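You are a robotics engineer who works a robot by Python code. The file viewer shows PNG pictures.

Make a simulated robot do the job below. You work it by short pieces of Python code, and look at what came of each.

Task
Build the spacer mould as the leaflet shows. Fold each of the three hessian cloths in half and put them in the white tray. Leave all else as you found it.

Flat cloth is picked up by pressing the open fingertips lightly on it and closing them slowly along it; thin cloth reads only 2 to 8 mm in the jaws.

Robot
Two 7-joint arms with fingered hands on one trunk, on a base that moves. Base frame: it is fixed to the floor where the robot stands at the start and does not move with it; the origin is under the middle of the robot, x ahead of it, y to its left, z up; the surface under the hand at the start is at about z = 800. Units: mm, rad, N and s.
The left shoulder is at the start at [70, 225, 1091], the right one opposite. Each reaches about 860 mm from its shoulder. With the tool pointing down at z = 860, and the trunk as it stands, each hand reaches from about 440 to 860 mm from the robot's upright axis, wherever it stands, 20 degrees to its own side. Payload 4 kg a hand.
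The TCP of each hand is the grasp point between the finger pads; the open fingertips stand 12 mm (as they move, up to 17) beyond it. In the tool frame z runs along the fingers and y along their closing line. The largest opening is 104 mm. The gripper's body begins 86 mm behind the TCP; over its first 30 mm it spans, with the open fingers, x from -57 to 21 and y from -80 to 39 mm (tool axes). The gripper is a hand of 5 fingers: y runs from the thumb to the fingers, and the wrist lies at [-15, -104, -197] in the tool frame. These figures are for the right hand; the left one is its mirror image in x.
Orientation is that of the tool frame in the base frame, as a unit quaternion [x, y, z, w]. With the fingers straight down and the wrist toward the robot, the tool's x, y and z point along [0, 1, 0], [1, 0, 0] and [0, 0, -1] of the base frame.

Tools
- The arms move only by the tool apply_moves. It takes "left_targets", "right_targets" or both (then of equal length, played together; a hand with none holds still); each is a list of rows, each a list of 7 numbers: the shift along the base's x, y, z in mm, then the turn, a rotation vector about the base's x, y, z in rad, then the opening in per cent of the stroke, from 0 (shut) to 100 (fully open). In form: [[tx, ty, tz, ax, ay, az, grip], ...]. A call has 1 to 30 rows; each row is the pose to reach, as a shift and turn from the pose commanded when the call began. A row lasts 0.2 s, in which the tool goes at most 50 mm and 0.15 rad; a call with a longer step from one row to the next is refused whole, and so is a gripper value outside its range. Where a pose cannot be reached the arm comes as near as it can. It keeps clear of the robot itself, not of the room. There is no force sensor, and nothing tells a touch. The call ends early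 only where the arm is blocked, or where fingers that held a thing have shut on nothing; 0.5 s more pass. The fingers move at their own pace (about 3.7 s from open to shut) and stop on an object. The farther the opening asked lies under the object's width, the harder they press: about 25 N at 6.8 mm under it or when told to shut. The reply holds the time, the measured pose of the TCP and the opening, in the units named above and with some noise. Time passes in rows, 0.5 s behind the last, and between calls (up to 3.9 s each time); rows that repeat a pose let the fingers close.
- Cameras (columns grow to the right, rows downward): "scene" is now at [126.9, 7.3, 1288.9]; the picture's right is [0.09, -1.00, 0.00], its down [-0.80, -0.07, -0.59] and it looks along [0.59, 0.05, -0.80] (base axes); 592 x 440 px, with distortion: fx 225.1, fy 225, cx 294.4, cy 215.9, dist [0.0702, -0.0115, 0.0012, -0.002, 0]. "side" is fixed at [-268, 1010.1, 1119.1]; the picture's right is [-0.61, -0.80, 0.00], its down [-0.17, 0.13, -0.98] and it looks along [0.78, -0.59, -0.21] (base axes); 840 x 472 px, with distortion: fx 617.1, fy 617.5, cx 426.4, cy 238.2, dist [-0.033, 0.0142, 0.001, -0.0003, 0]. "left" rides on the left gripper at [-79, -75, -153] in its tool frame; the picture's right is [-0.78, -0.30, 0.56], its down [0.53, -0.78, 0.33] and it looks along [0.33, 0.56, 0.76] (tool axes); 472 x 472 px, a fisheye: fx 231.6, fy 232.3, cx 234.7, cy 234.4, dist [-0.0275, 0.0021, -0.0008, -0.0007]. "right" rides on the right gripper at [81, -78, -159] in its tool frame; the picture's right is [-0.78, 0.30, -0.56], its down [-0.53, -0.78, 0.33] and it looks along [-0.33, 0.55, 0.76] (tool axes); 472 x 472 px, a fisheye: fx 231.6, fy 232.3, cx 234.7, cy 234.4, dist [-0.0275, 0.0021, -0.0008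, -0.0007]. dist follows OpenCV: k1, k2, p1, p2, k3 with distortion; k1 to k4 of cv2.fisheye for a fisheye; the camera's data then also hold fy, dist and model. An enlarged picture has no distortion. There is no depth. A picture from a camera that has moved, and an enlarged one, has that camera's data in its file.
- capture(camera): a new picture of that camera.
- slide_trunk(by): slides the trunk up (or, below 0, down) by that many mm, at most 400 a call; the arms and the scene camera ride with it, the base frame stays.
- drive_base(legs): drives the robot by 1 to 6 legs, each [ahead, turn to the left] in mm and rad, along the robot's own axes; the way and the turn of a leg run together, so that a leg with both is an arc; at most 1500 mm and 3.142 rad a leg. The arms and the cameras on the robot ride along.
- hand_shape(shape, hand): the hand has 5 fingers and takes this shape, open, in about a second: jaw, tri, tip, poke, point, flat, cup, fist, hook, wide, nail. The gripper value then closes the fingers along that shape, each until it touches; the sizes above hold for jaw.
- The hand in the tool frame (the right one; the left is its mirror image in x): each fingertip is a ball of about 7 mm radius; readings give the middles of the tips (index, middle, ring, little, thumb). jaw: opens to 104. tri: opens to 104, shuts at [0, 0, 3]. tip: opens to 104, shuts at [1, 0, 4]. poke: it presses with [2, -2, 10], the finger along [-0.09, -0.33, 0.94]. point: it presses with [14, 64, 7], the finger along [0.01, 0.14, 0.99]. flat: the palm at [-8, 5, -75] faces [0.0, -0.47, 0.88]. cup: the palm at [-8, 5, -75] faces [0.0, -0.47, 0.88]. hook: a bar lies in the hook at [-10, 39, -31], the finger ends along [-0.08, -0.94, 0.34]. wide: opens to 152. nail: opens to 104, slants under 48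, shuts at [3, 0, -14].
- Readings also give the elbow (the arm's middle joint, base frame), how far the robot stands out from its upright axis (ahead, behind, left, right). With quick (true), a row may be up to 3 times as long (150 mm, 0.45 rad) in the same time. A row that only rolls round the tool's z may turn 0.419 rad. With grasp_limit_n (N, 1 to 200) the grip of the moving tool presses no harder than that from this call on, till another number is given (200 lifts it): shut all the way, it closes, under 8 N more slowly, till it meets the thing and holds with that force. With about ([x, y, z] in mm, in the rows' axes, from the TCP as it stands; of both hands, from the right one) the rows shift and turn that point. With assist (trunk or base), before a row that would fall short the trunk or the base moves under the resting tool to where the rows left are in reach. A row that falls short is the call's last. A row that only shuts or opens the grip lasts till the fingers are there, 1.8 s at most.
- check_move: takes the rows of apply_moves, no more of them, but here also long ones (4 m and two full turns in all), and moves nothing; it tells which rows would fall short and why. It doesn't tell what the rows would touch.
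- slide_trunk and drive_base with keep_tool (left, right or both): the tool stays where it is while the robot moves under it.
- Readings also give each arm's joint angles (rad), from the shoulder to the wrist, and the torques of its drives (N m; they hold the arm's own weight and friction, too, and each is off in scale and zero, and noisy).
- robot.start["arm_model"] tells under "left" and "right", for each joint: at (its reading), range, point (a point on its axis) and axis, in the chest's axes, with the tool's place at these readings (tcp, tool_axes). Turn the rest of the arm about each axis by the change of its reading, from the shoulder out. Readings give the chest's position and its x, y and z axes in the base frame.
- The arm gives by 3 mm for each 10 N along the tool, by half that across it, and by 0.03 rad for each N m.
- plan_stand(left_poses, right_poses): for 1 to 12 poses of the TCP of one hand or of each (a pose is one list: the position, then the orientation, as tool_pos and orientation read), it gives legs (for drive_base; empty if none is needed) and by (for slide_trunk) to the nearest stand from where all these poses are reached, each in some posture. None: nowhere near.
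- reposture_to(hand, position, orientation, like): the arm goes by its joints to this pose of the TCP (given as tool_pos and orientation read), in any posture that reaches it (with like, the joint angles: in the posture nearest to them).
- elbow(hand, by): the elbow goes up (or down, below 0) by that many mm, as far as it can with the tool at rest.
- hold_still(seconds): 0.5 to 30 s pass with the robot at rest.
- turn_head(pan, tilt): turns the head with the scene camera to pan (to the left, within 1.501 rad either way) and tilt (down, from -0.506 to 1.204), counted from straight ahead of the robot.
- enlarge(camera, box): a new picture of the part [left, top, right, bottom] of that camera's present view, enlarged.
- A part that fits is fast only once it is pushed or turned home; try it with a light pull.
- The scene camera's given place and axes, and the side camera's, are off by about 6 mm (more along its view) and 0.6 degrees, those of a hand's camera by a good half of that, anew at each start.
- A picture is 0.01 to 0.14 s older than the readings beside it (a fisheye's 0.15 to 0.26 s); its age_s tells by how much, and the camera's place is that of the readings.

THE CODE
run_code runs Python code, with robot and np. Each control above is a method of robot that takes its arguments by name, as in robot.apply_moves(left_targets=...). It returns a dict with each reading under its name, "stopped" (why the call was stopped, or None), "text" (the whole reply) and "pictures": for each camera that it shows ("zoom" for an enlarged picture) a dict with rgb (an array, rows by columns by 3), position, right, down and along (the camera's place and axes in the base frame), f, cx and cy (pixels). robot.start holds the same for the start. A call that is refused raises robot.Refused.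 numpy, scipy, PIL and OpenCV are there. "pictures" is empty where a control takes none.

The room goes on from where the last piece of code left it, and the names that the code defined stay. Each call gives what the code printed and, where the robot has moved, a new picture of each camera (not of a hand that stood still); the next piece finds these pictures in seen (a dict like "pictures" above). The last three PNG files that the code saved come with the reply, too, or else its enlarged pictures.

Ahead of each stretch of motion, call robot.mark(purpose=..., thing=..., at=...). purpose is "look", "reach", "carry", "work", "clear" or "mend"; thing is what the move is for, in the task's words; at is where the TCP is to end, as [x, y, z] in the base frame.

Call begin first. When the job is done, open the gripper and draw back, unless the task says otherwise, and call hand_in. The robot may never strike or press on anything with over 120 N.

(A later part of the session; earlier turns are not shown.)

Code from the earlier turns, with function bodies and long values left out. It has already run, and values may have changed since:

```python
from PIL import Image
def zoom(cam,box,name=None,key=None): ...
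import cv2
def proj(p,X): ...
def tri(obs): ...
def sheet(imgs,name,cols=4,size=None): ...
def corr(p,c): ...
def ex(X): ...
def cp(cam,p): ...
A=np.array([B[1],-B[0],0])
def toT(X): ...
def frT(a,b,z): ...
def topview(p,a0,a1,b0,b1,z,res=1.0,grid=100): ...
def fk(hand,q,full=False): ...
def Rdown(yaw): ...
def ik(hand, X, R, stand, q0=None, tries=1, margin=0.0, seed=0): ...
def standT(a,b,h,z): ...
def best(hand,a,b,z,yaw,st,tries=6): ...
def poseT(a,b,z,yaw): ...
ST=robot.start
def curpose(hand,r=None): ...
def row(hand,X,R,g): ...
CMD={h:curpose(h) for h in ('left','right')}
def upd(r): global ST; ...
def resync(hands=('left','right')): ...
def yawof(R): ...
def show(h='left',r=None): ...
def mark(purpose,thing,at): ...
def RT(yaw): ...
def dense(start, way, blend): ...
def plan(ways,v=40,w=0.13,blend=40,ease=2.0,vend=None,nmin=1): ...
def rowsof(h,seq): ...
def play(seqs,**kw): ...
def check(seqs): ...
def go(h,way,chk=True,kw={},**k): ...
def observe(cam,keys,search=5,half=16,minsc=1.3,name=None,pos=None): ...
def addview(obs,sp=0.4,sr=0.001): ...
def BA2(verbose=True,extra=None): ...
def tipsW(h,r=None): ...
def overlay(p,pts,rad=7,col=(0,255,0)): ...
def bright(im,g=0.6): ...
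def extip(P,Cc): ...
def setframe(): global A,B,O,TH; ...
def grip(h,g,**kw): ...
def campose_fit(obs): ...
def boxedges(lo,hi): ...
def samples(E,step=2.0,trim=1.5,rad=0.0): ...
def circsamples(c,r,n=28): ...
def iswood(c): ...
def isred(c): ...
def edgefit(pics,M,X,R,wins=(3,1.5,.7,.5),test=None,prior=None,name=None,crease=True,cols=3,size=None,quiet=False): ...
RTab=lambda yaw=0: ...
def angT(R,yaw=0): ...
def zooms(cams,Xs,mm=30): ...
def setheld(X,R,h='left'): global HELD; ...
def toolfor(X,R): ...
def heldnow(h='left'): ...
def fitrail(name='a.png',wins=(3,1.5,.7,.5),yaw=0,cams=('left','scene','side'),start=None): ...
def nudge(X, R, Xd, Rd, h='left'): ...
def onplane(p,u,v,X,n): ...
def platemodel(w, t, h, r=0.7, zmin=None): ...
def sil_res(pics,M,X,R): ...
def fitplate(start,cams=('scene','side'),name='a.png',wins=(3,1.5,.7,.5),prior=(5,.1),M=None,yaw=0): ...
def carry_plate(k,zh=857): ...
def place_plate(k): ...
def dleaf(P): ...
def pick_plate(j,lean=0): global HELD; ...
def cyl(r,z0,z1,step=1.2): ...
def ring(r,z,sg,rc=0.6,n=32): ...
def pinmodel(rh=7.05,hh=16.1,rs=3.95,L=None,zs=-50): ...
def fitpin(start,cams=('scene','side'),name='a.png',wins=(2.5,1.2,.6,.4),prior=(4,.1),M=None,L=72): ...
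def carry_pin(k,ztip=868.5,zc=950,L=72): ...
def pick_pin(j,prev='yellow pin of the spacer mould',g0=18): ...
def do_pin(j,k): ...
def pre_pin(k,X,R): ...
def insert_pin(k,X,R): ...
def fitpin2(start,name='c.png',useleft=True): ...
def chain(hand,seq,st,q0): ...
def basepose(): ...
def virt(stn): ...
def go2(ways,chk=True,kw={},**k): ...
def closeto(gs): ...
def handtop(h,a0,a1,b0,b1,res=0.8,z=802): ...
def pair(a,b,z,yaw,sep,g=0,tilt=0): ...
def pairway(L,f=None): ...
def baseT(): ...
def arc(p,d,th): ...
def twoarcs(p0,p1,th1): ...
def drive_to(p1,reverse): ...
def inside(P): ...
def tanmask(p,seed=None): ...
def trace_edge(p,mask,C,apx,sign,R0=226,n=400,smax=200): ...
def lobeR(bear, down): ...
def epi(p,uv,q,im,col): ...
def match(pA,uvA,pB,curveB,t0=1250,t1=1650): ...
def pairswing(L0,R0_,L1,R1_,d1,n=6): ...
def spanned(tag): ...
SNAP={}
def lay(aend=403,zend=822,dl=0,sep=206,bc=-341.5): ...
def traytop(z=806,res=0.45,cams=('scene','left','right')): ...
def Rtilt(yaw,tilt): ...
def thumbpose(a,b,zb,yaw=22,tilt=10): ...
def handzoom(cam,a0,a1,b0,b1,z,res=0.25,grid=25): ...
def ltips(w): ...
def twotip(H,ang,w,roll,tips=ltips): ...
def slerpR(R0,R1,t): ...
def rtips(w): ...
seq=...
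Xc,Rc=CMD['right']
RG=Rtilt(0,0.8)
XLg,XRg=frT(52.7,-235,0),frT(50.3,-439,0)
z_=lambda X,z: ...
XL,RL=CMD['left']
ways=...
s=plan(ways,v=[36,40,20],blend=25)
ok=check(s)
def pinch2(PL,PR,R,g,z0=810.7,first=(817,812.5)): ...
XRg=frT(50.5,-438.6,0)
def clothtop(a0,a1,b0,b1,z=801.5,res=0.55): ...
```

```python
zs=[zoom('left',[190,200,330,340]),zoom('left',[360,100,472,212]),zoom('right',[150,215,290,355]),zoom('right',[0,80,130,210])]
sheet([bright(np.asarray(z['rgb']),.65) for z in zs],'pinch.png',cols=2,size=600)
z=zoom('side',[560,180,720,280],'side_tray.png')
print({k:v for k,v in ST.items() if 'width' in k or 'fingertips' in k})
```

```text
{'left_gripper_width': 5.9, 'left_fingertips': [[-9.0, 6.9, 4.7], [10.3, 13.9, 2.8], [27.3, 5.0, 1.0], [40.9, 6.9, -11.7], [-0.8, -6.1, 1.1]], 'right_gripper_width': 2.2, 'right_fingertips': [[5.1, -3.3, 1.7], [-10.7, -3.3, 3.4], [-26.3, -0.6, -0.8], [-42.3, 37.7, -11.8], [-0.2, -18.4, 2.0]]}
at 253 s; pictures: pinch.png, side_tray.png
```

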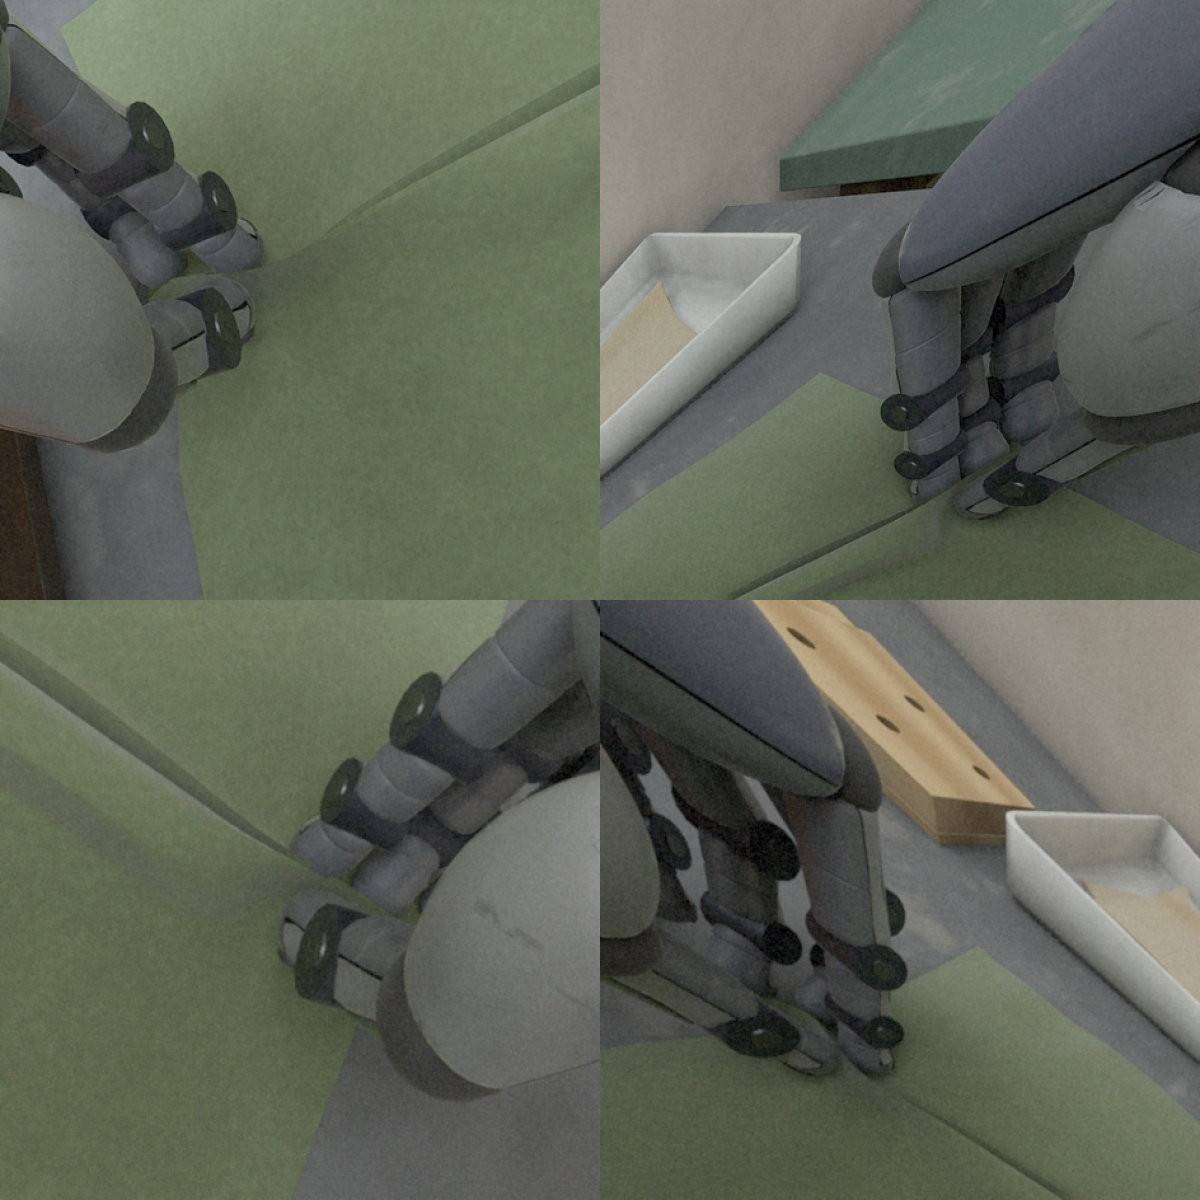

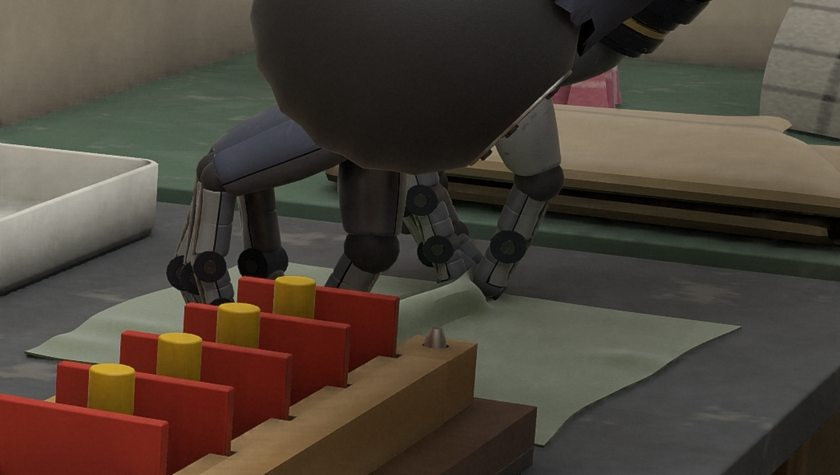

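```python
zs=[zoom('left',[280,170,380,270]),zoom('left',[390,130,472,212]),zoom('right',[110,205,230,325]),zoom('right',[10,120,110,220])]
def stretch(im):
    im=np.asarray(im).astype(float); lo,hi=np.percentile(im,1),np.percentile(im,99.5); return (np.clip((im-lo)/(hi-lo),0,1)**0.8*255).astype(np.uint8)
sheet([stretch(z['rgb']) for z in zs],'pinch.png',cols=2,size=600)
z=zoom('side',[620,215,680,255]); Image.fromarray(stretch(z['rgb'])).save('side_tray.png')
z=zoom('scene',[255,250,375,300]); Image.fromarray(stretch(z['rgb'])).save('scene_z.png')
```

```text
at 253 s; pictures: pinch.png, side_tray.png, scene_z.png
```

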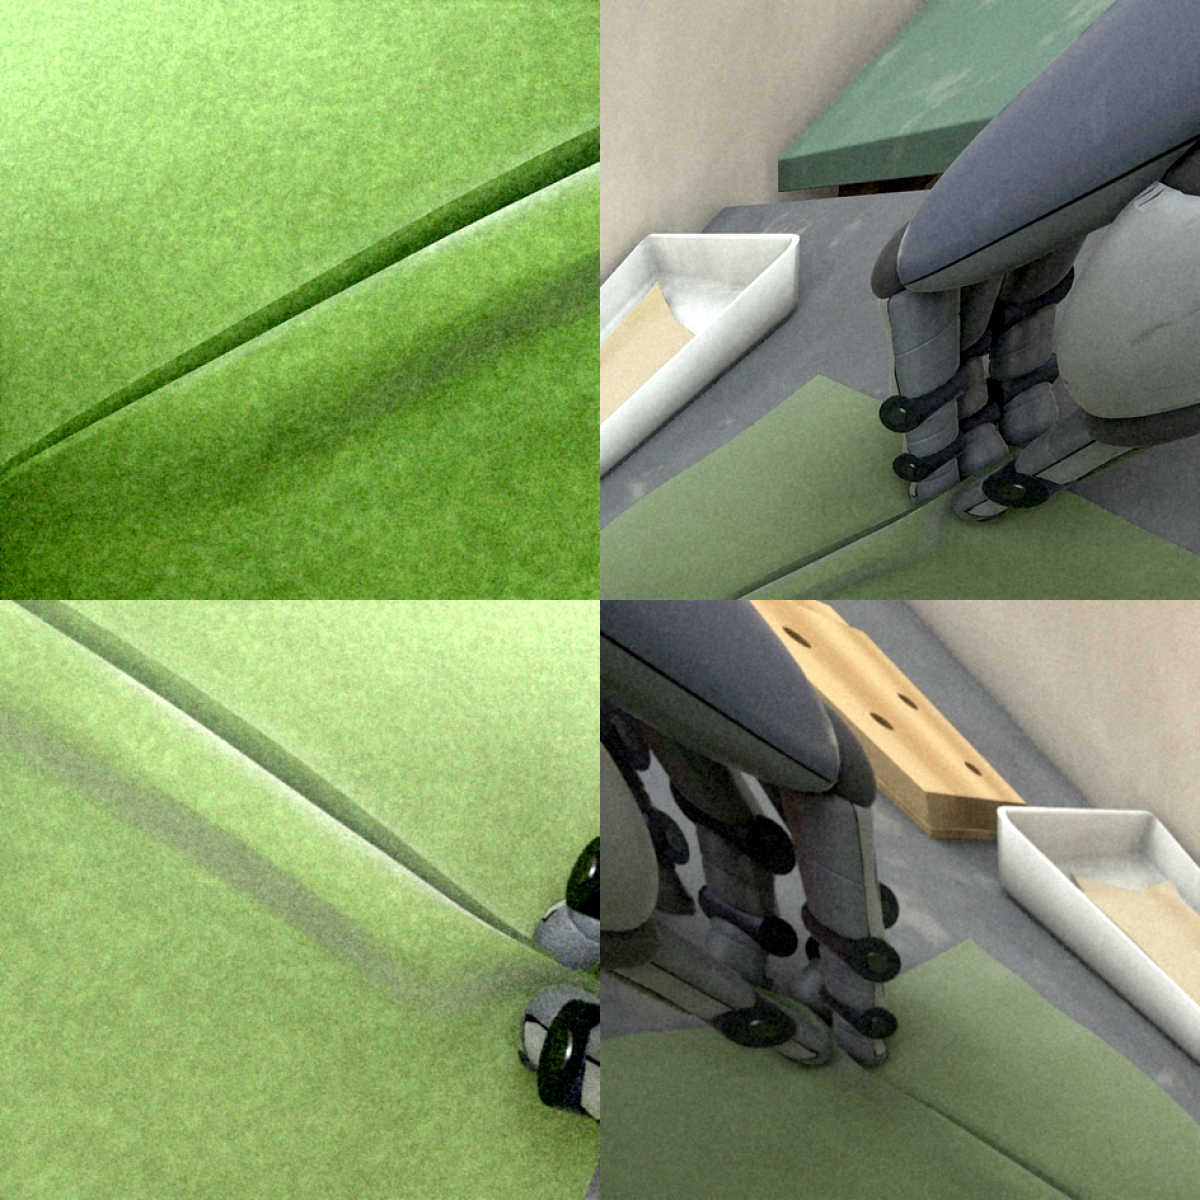

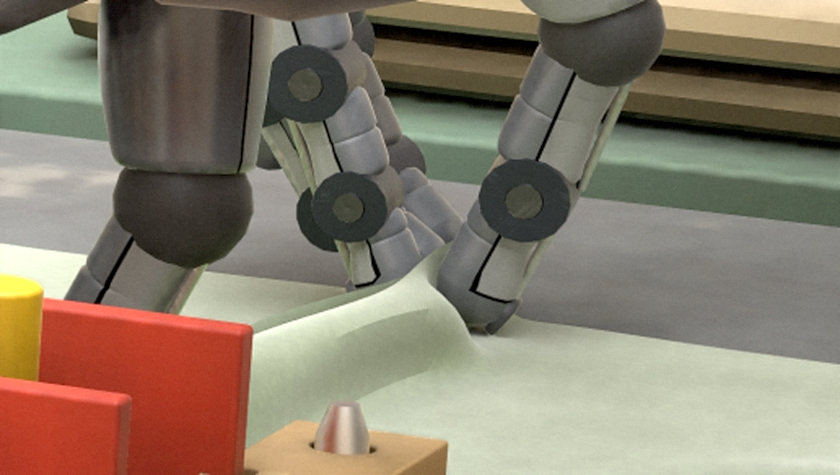

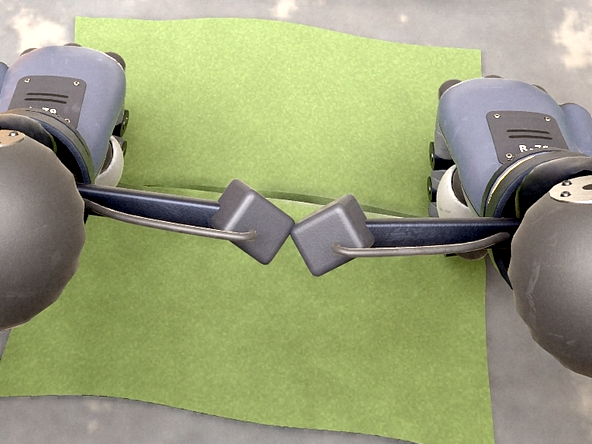

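```python
def hanging(tag,hue,dzs=(40,60,80)):
    xl=curpose('left')[0]; xr=curpose('right')[0]; pc=cp('scene',robot.capture(camera='scene')['pictures']['scene']); fr=[]
    hsv=cv2.cvtColor(np.asarray(pc['rgb']).astype(np.float32)/255,cv2.COLOR_RGB2HSV)
    for t in (.25,.5,.75):
        P=np.array([xl+(xr-xl)*(t+dt)+[0,0,-dz] for dt in (-.05,0,.05) for dz in dzs]); uv=np.round(proj(pc,P)).astype(int); c=hsv[uv[:,1],uv[:,0]]
        fr.append(np.mean((c[:,0]>hue[0])&(c[:,0]<hue[1])&(c[:,1]>0.2)))
    SNAP[tag]=[pc,robot.capture(camera='side')['pictures']['side']]; print(tag,fr); return min(fr)>0.4
def pw(L,sep,dl,dr,tilt=0.8):
    # L: (a,b,z,share of the offsets)
    R=Rtilt(0,tilt)
    return {'left':[(frT(a+dl*k,b+sep/2,z),R,0) for a,b,z,k in L],'right':[(frT(a+dr*k,b-sep/2,z),R,0) for a,b,z,k in L]}
w1=pw([(58,-337,858,0.1),(85,-338,903,0.4),(130,-341,940,0.8),(170,-343,950,1)],203.3,-1.5,11)
w1['left'][0]=(w1['left'][0][0]+A*1.5,)+w1['left'][0][1:]; w1['right'][0]=(w1['right'][0][0]-A*1.5,)+w1['right'][0][1:]
w2=pw([(255,-343,943,1),(325,-343,912,1),(370,-343,873,1),(394,-343,836,1)],203,-1.5,11)
s1=plan(w1,v=[20,24,26,26],blend=25,ease=2.0)
sall=plan({h:w1[h]+w2[h] for h in w1},v=26,blend=25)
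if check(sall):
    mark('carry','green hessian cloth: lift it folded and lay it in the white tray',w2['right'][-1][0])
    r=play(s1); show('left'); show('right')
    if not r['stopped'] and hanging('g_up',(55,130)):
        r=go2(w2,chk=False,v=[26,24,20,14],blend=25,ease=2.2)
        sheet(traytop(z=810,res=0.5),'tray_now.png',cols=2)
        z=zoom('side',[440,160,620,260],'side_tray.png')
    if 'g_up' in SNAP: sheet(SNAP['g_up'],'up.png',cols=2)
```

```text
20 rows: every row is in reach
left t 255.3 stop None T [ 168.61 -241.07  950.  ] yaw -0.03 err [0.11 0.28 0.  ] [ 0.14 -0.08 -0.03] w 5.7 q [ 0.95  0.54 -1.15  2.06  0.47 -1.68  1.23] elb [331.0, 231.0, 1065.0] chest [123.3, -213.4, 1229.4]
right t 255.3 stop None T [ 180.74 -444.36  950.3 ] yaw -0.03 err [-0.26  0.29  0.3 ] [-0.15 -0.29 -0.04] w 1.4 q [ 1.52  0.73 -1.79  2.05  0.74 -1.25  1.5 ] elb [549.0, -548.0, 1212.0] chest [123.3, -213.4, 1229.4]
g_up [np.float64(1.0), np.float64(1.0), np.float64(1.0)]
left t 259.4 stop None T [ 392.8  -241.69  836.2 ] yaw -0.03 err [ 0.3  -0.19  0.2 ] [ 0.14 -0.08 -0.03] w 5.7 q [ 1.05  0.15 -1.13  0.84  0.51 -0.96  0.79] elb [407.0, 126.0, 1074.0] chest [123.5, -213.3, 1229.3]
right t 259.4 stop None T [ 404.42 -444.2   835.9 ] yaw -0.03 err [-0.58  0.3  -0.1 ] [-0.15 -0.29 -0.04] w 0.8 q [ 1.3   0.21 -1.75  0.76  1.03 -0.7   0.86] elb [564.0, -384.0, 1139.0] chest [123.5, -213.3, 1229.3]
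at 259 s; pictures: scene, right, left, side, tray_now.png, side_tray.png, up.png
```

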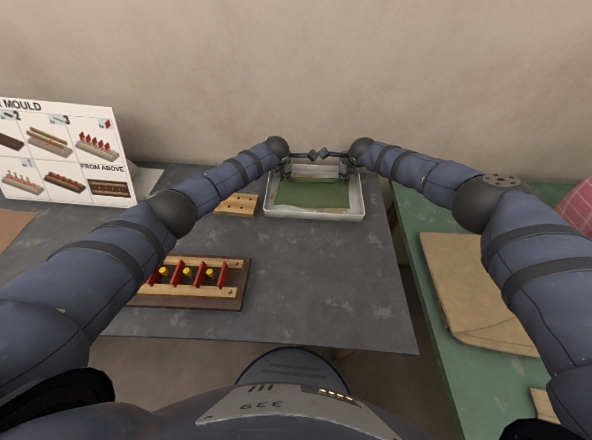

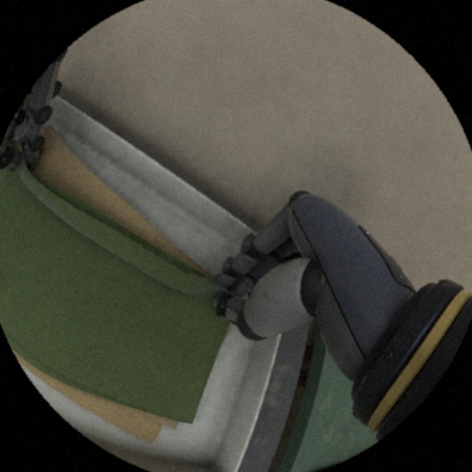

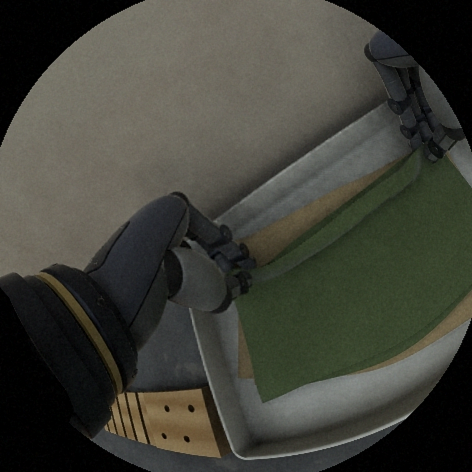

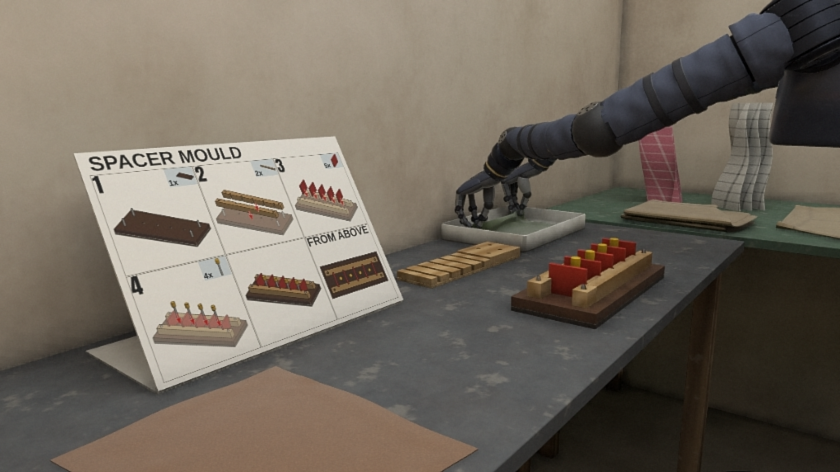

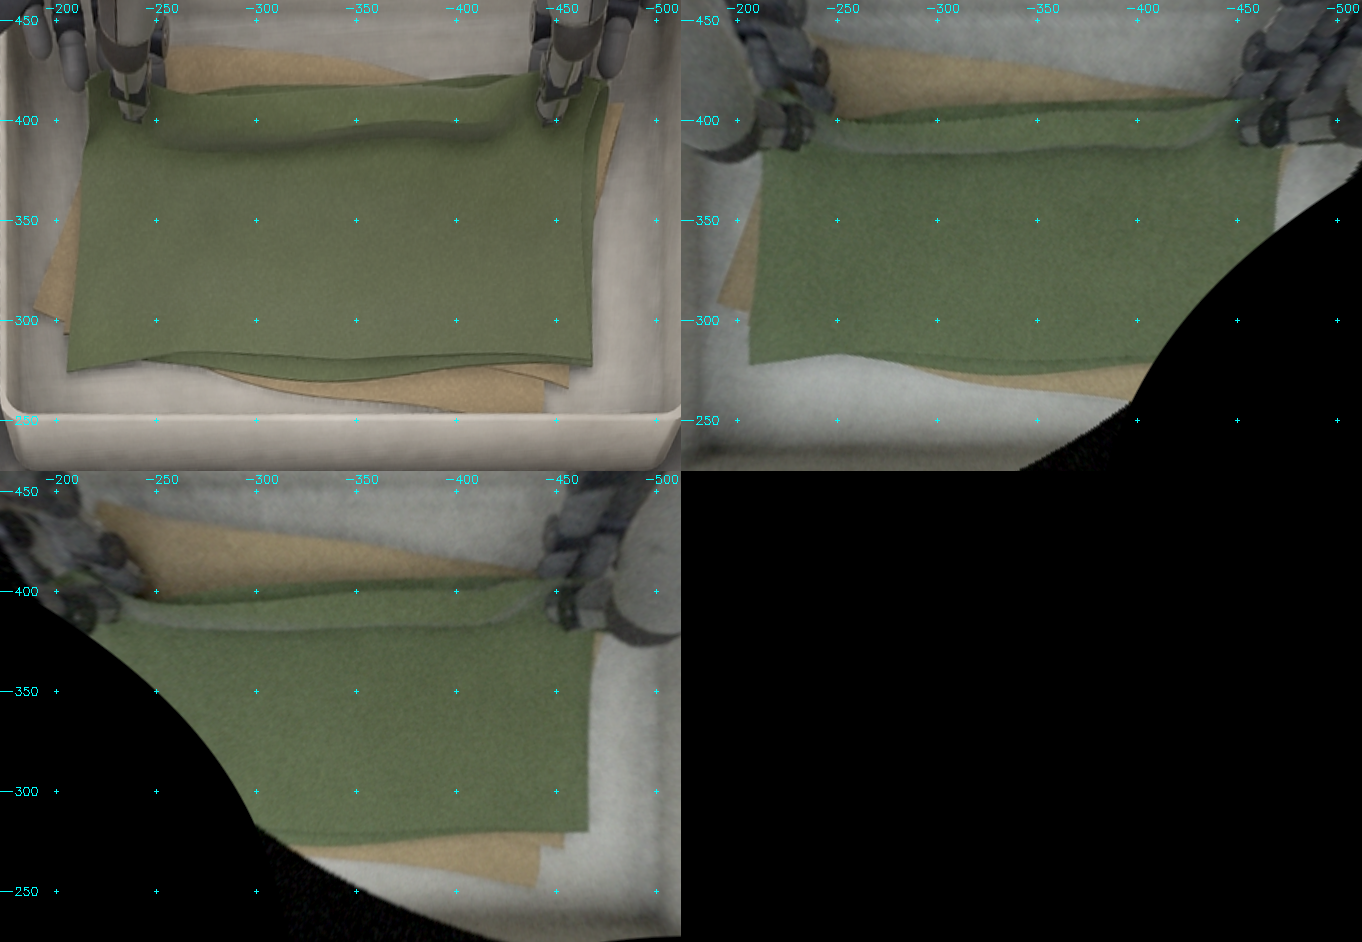

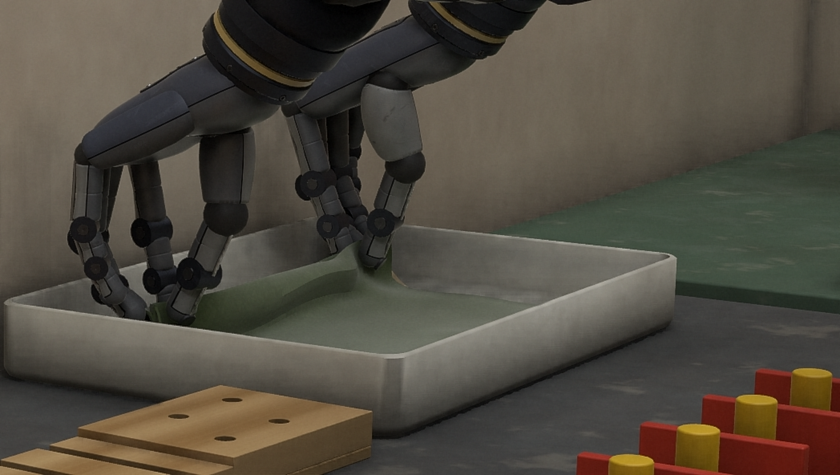

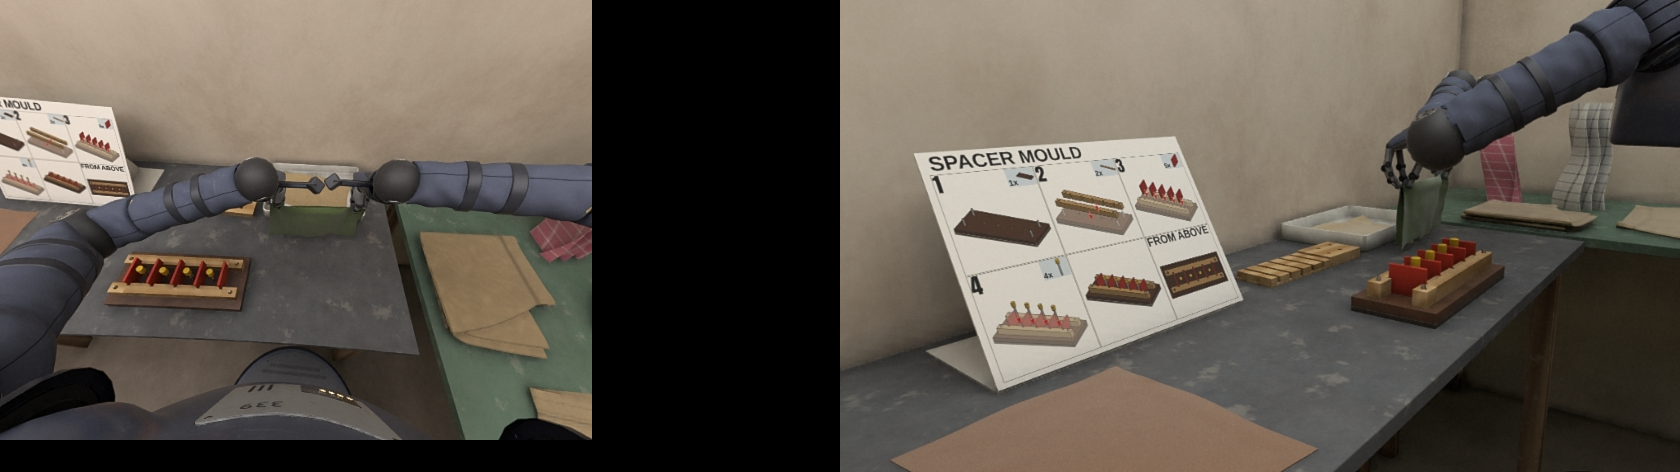

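```python
mark('clear','green hessian cloth',CMD['right'][0]+[0,0,60])
seq={}
for h in ('left','right'):
    X,R=CMD[h]
    seq[h]=[(X+[0,0,dz]+A*da,R,g) for da,dz,g in [(0,-2,34),(0,-4,34),(0,-5,34),(1,-5,34),(2,-4,34),(4,0,34),(5,8,36),(4,22,38),(0,42,42),(-8,58,46),(-16,66,50)]]
r=play(seq); show('left'); show('right')
sheet(traytop(z=810,res=0.5),'tray_now.png',cols=2)
z=zoom('side',[440,160,620,260],'side_tray.png')
```

```text
left t 262.2 stop None T [ 375.97 -241.24  901.7 ] yaw -0.03 err [-0.53  0.26 -0.3 ] [ 0.14 -0.08 -0.03] w 50.2 q [ 1.1   0.25 -1.12  1.1   0.55 -1.16  0.84] elb [402.0, 158.0, 1091.0] chest [123.7, -213.3, 1230.7]
right t 262.2 stop None T [ 388.72 -444.91  902.2 ] yaw -0.03 err [-0.28 -0.41  0.2 ] [-0.06 -0.35 -0.03] w 51.0 q [ 1.42  0.34 -1.75  1.03  1.01 -0.84  0.97] elb [574.0, -423.0, 1180.0] chest [123.7, -213.3, 1230.7]
at 262 s; pictures: scene, right, left, side, tray_now.png, side_tray.png
```

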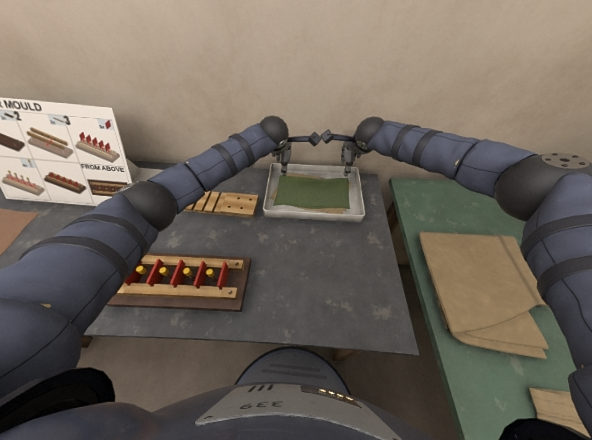

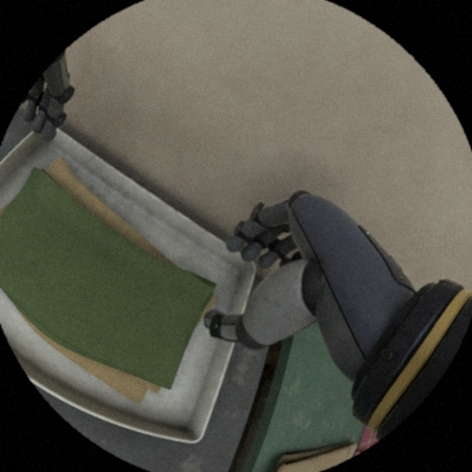

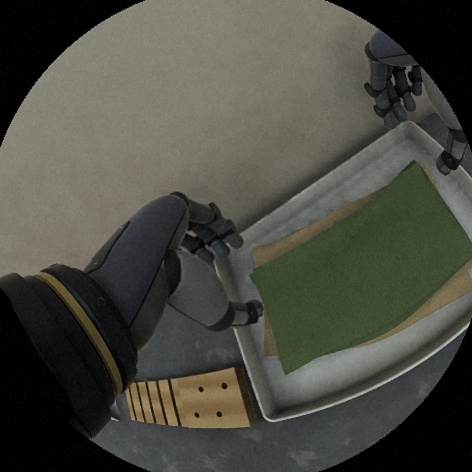

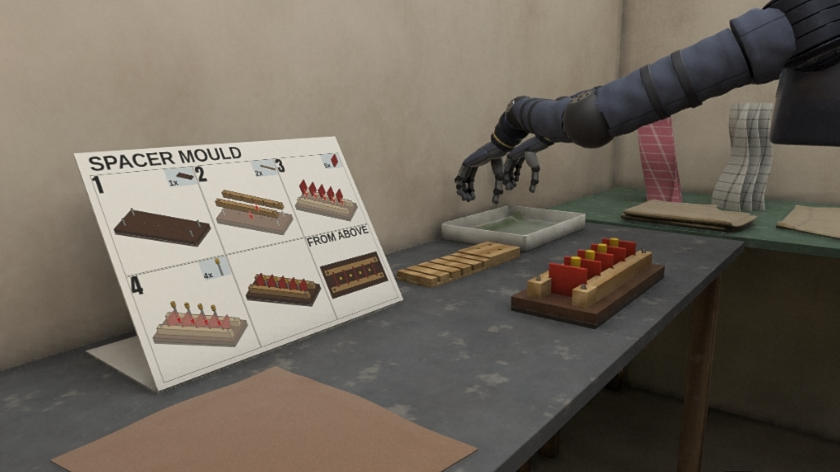

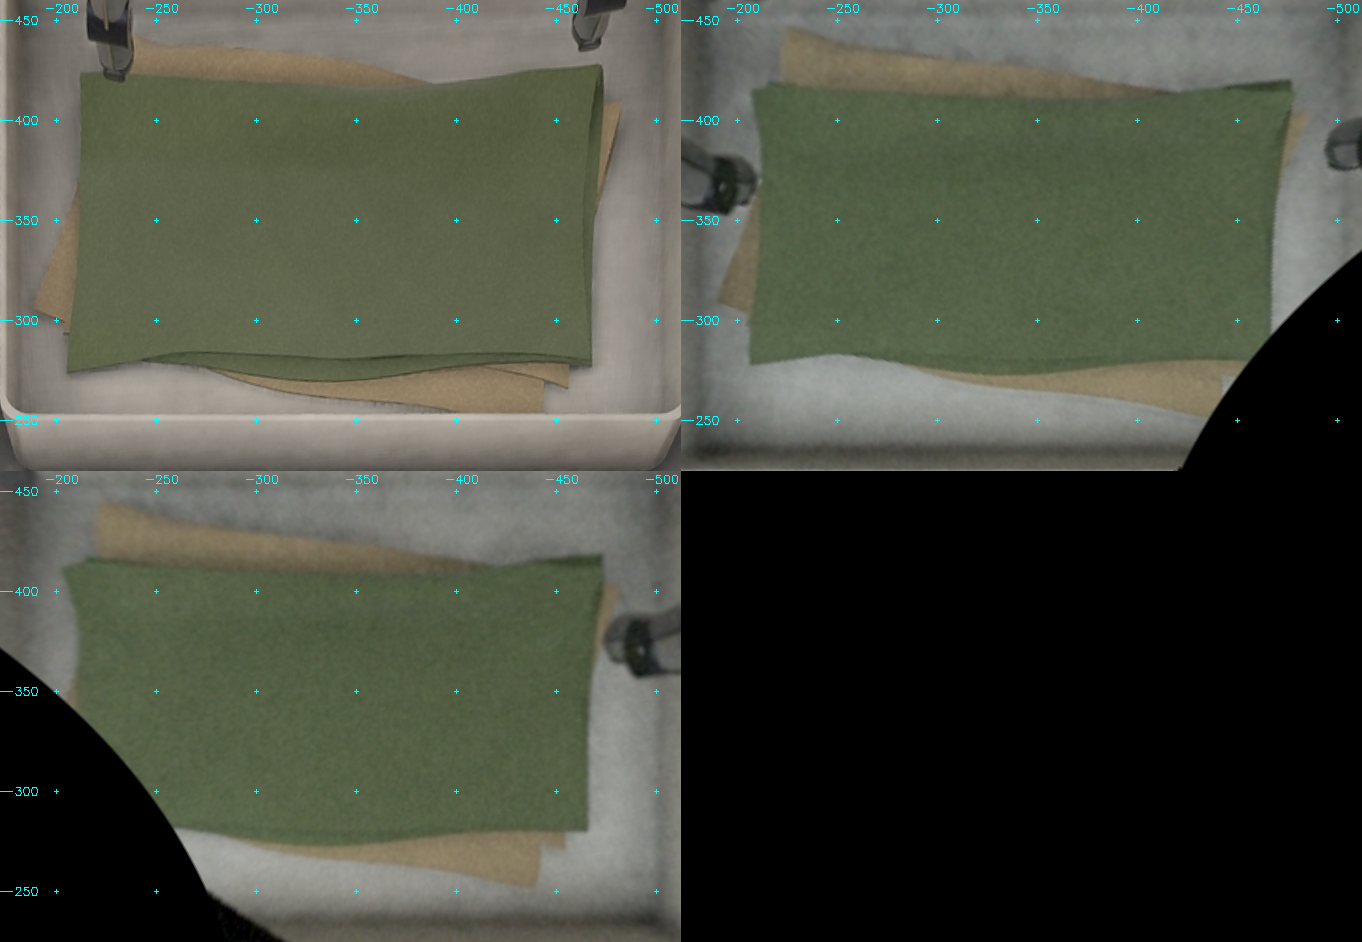

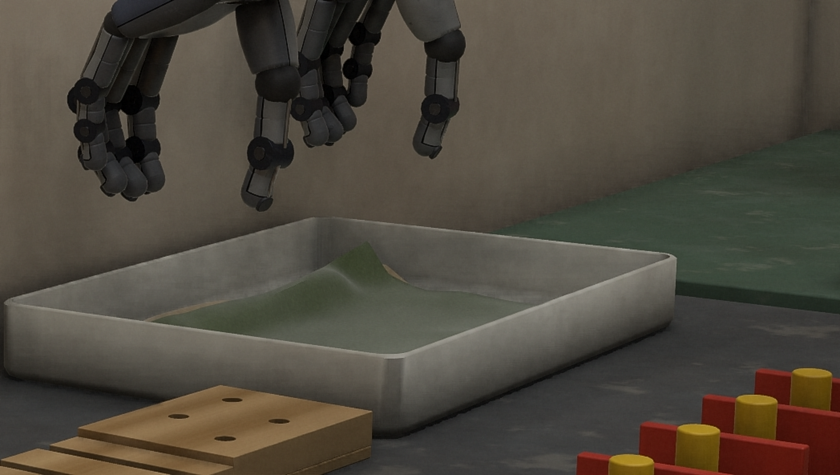

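```python
sd=cp('side',zoom('side',[30,350,500,472]))
Image.fromarray(bright(topview(sd,-130,240,490,820,801.5,0.6,50),.8)).save('brown_side.png')
print(toT(sd['position']))
print({k:v for k,v in ST.items() if k not in('text','pictures')})
```

```text
[-381.36  978.61 1121.82]
{'stopped': None, 'time_s': 262.2, 'left_tool_pos': [792.9, 47.2, 901.7], 'left_orientation': [0.602, 0.798, 0.007, 0.004], 'left_gripper_width': 50.2, 'left_shape': 'jaw', 'left_fingertips': [[-5.6, 32.4, 3.7], [10.5, 32.2, 4.4], [28.6, 34.0, 0.4], [43.0, 35.5, -11.6], [0.5, -34.3, 3.2]], 'left_joint angles': [1.1, 0.253, -1.124, 1.101, 0.545, -1.155, 0.843], 'left_joint torques': [18.92, -0.11, 6.29, 3.9, -0.37, 0.66, 0.07], 'left_elbow': [402.0, 158.0, 1091.0], 'right_tool_pos': [861.2, -145.1, 902.2], 'right_orientation': [0.602, 0.798, 0.007, 0.007], 'right_gripper_width': 51.0, 'right_shape': 'jaw', 'right_fingertips': [[6.2, 32.5, 3.6], [-10.8, 34.0, 4.2], [-27.6, 33.6, 1.2], [-42.3, 35.2, -11.5], [0.3, -33.4, 2.5]], 'right_joint angles': [1.422, 0.339, -1.752, 1.035, 1.009, -0.841, 0.967], 'right_joint torques': [21.66, -1.38, 7.97, 0.54, -0.43, 0.38, -0.14], 'right_elbow': [574.0, -423.0, 1180.0], "left joints allow a turn about the tool's z of": [1.222, -1.047], "right joints allow a turn about the tool's z of": [1.047, -1.047], 'trunk travel left (down, up)': [-725.0, 215.0], 'robot x, y, heading': [120.6, -214.7, 0.253], 'stands out': [800.0, 270.0, 370.0, 390.0], 'chest position': [123.7, -213.3, 1230.7], 'chest axes': [[0.968, 0.251, -0.0004], [-0.251, 0.968, 0.0], [0.0004, 0.0001, 1.0]], 'head pan, tilt': [0.089, 0.935]}
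at 262 s; pictures: brown_side.png
```

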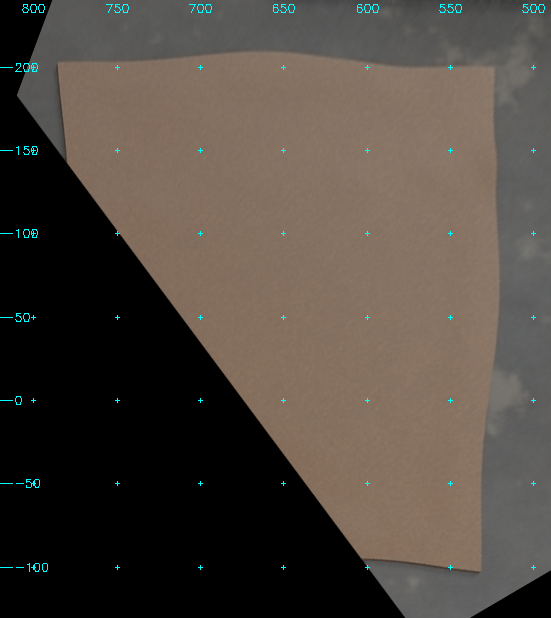

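```python
def pairH(c,z,yaw,sep=206,g=0):
    Rz=RTab(yaw); C=frT(c[0],c[1],z); R=Rtilt(yaw,0.8)
    return {'left':(C+Rz[:,1]*sep/2,R,g),'right':(C-Rz[:,1]*sep/2,R,g)}
q0={h:np.array(ST[h+'_joint angles']) for h in ('left','right')}
for (a,b,hd) in [(-398,235,35),(-398,235,42),(-370,250,40),(-360,210,45),(-350,200,50),(-345,170,50),(-345,250,45)]:
    st=standT(a,b,np.radians(hd),1230); u=np.array([np.cos(np.radians(hd)),np.sin(np.radians(hd))])
    car=np.array([a,b])+u*540
    L=[pairH(car,1030,hd),pairH((50,655),900,0),pairH((50,655),811,0),pairH((50,655),950,0)]
    print((a,b,hd),car.round(),[chain(h,[(p[h][0],p[h][1]) for p in L],st,q0[h]) for h in ('left','right')])
st=standT(-340,-308,0,1230)
for rr in (500,540,580):
    L=[pairH((-340+rr,-308),1030,0),pairH((-340+rr,-343),1030,0)]
    print(rr,[chain(h,[(p[h][0],p[h][1]) for p in L],st,q0[h]) for h in ('left','right')])
```

```text
(-398, 235, 35) [ 44. 545.] [[(0.51, 1212), (1.04, 1120), (0.93, 1063), (0.98, 1117)], [(0.51, 1229), (0.32, 1160), (0.34, 1058), (0.33, 1218)]]
(-398, 235, 42) [  3. 596.] [[(0.51, 1212), (0.83, 1115), (0.72, 1062), (0.83, 1117)], [(0.51, 1229), (0.29, 1169), (0.31, 1065), (0.31, 1226)]]
(-370, 250, 40) [ 44. 597.] [[(0.51, 1212), (0.99, 1116), (0.89, 1058), (0.96, 1112)], [(0.51, 1229), (0.27, 1175), (0.26, 1063), (0.3, 1237)]]
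(-360, 210, 45) [ 22. 592.] [[(0.51, 1212), (0.86, 1114), (0.75, 1061), (0.85, 1115)], [(0.51, 1229), (0.27, 1178), (0.26, 1069), (0.3, 1237)]]
(-350, 200, 50) [ -3. 614.] [[(0.51, 1212), (0.73, 1113), (0.61, 1066), (0.73, 1119)], [(0.51, 1229), (0.25, 1183), (0.24, 1074), (0.28, 1242)]]
(-345, 170, 50) [  2. 584.] [[(0.51, 1212), (0.7, 1116), (0.57, 1074), (0.71, 1123)], [(0.51, 1229), (0.27, 1180), (0.26, 1075), (0.29, 1237)]]
(-345, 250, 45) [ 37. 632.] [[(0.51, 1212), (0.92, 1112), (0.83, 1054), (0.91, 1109)], [(0.51, 1229), (0.23, 1185), (0.2, 1067), (0.28, 1248)]]
500 [[(0.36, 1225), (0.41, 1246)], [(0.36, 1239), (0.33, 1227)]]
540 [[(0.51, 1212), (0.55, 1234)], [(0.51, 1229), (0.48, 1220)]]
580 [[(0.58, 1201), (0.6, 1222)], [(0.64, 1222), (0.63, 1213)]]
at 262 s; pictures: none, as the robot has not moved
```

```python
P=pairH((200,-308),985,0,sep=212,g=40)
ways={h:[(CMD[h][0]-A*35+[0,0,40],CMD[h][1],46),P[h]] for h in P}
mark('clear','green hessian cloth',P['right'][0])
r=go2(ways,v=42,blend=40)
if not r['stopped']:
    mark('reach','brown hessian cloth',frT(49,552,812))
    t0=r['time_s']; r=drive_to([-385,215,np.radians(38)],False); print('drive s',r['time_s']-t0)
    Image.fromarray(clothtop(-130,240,490,820,res=0.5)).save('brown_now.png')
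```

```text
7 rows: every row is in reach
left t 264.1 stop None T [ 200.54 -201.84  985.5 ] yaw 0.04 err [0.54 0.16 0.5 ] [ 0.08 -0.17  0.04] w 42.1 q [ 1.01  0.63 -1.07  2.02  0.59 -1.63  1.13] elb [322.0, 256.0, 1092.0] chest [123.7, -213.5, 1230.6]
right t 264.1 stop None T [ 199.91 -414.79  985.  ] yaw -0.12 err [-0.09 -0.79  0.  ] [-0.06 -0.35 -0.13] w 42.1 q [ 1.6   0.63 -1.77  1.98  0.84 -1.29  1.49] elb [561.0, -517.0, 1235.0] chest [123.7, -213.5, 1230.6]
[[0, 1.683388683438225], [524.728949589641, 0], [0, -0.9950939655027746]]
None [-390.57  212.1     0.68]
left t 274.3 stop None T [-47.27 641.1  985.2 ] yaw 40.20 err [0. 0. 0.] [0. 0. 0.] w 42.1 q [ 1.01  0.63 -1.07  2.02  0.59 -1.63  1.13] elb [-220.0, 759.0, 1091.0] chest [-68.8, 272.1, 1230.6]
right t 274.3 stop None T [ 90.   478.55 985.6 ] yaw 40.09 err [0. 0. 0.] [0. 0. 0.] w 42.1 q [ 1.6   0.63 -1.76  1.98  0.85 -1.29  1.48] elb [462.0, 323.0, 1235.0] chest [-68.8, 272.1, 1230.6]
drive s 10.199999999999989
at 274 s; pictures: scene, right, left, side, brown_now.png
```

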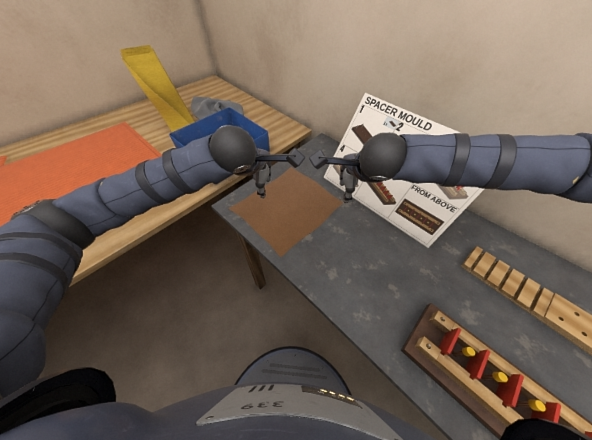

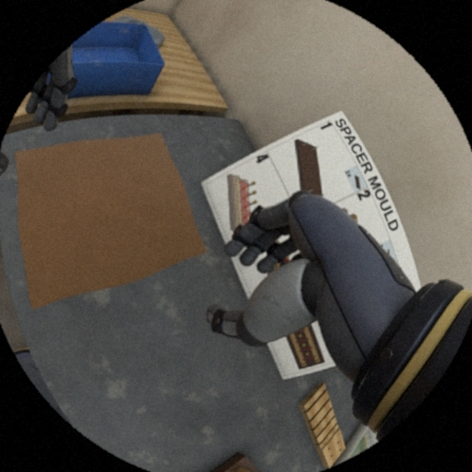

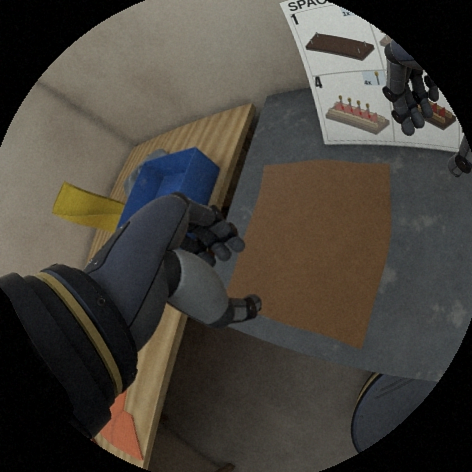

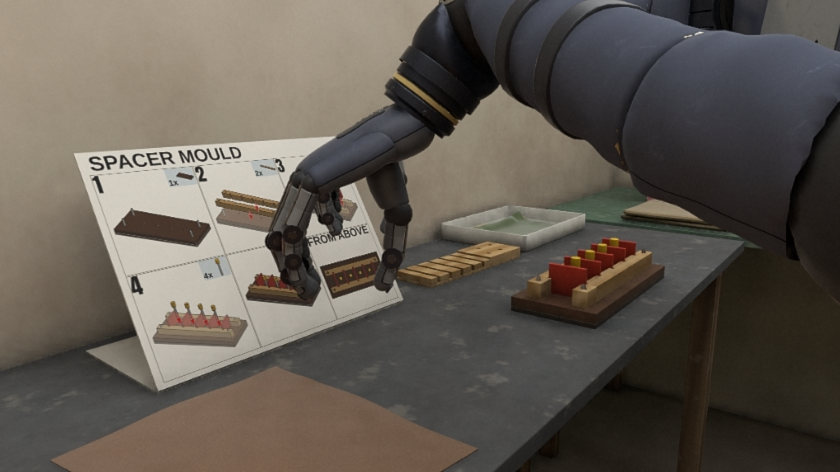

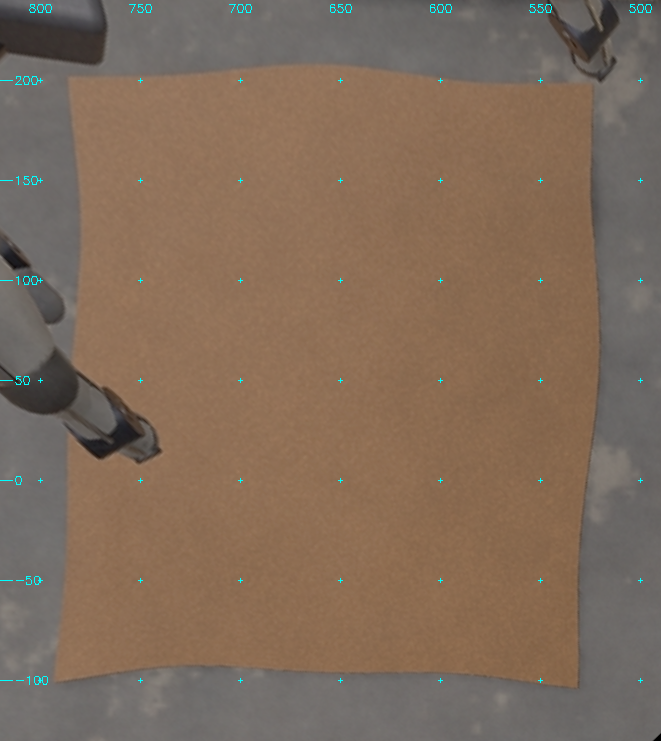

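```python
XLb,XRb=frT(54,755,0),frT(49.8,549.5,0)
RB=Rtilt(0,1.0)
Pm=pairH((36,622),912,17,sep=211,g=40)
ways={h:[Pm[h],(z_(X,845),RB,40),(z_(X,817),RB,40)] for h,X in (('left',XLb),('right',XRb))}
s=plan(ways,v=[38,32,18],blend=25,ease=1.5)
z0=810.8
for h,X in (('left',XLb),('right',XRb)):
    s[h]+=[(z_(X,812.5),RB,40),(z_(X,z0),RB,40),(z_(X,z0),RB,40),(z_(X,z0),RB,0),(z_(X,z0+1.2),RB,0),(z_(X,z0+1.8),RB,0)]
if check(s):
    mark('reach','brown hessian cloth: pinch its midline',z_(XRb,812))
    r=play(s,grasp_limit_n=14)
    for h in s: show(h); print(ST[h+'_fingertips'])
    sheet([clothtop(-130,240,490,820),bright(handtop('right',-130,240,490,820,res=0.55,z=801.5),.75)],'brown_now.png',cols=2)
    zs=[zoom('left',[190,200,330,340]),zoom('left',[360,100,472,212]),zoom('right',[150,215,290,355]),zoom('right',[0,80,130,210])]
    sheet([bright(np.asarray(z['rgb']),.65) for z in zs],'pinch.png',cols=2,size=600)
```

```text
15 rows: every row is in reach
left t 279.6 stop None T [ 53.51 755.17 812.4 ] yaw -0.13 err [-0.49  0.17 -0.2 ] [-0.09  0.25 -0.13] w 0.0 q [ 0.98  0.42 -1.1   0.96  1.21 -0.78 -0.32] elb [-157.0, 740.0, 1065.0] chest [-68.8, 272.0, 1230.3]
[[-4.6, -1.6, 1.5], [10.5, -2.4, 2.5], [28.1, 0.8, 0.0], [42.9, 2.4, -12.8], [0.8, -10.3, 1.5]]
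right t 279.6 stop None T [ 50.31 549.2  812.8 ] yaw 0.03 err [ 0.51 -0.3   0.2 ] [ 0.27 -0.03  0.04] w 0.0 q [ 1.23  0.1  -1.81  1.36  0.69 -1.57  2.13] elb [345.0, 444.0, 1114.0] chest [-68.8, 272.0, 1230.3]
[[8.4, -0.9, 3.7], [-10.6, 1.0, 4.3], [-28.0, -0.1, -0.3], [-42.6, 1.9, -11.6], [-1.0, -6.9, 1.2]]
at 280 s; pictures: scene, right, left, side, brown_now.png, pinch.png
```

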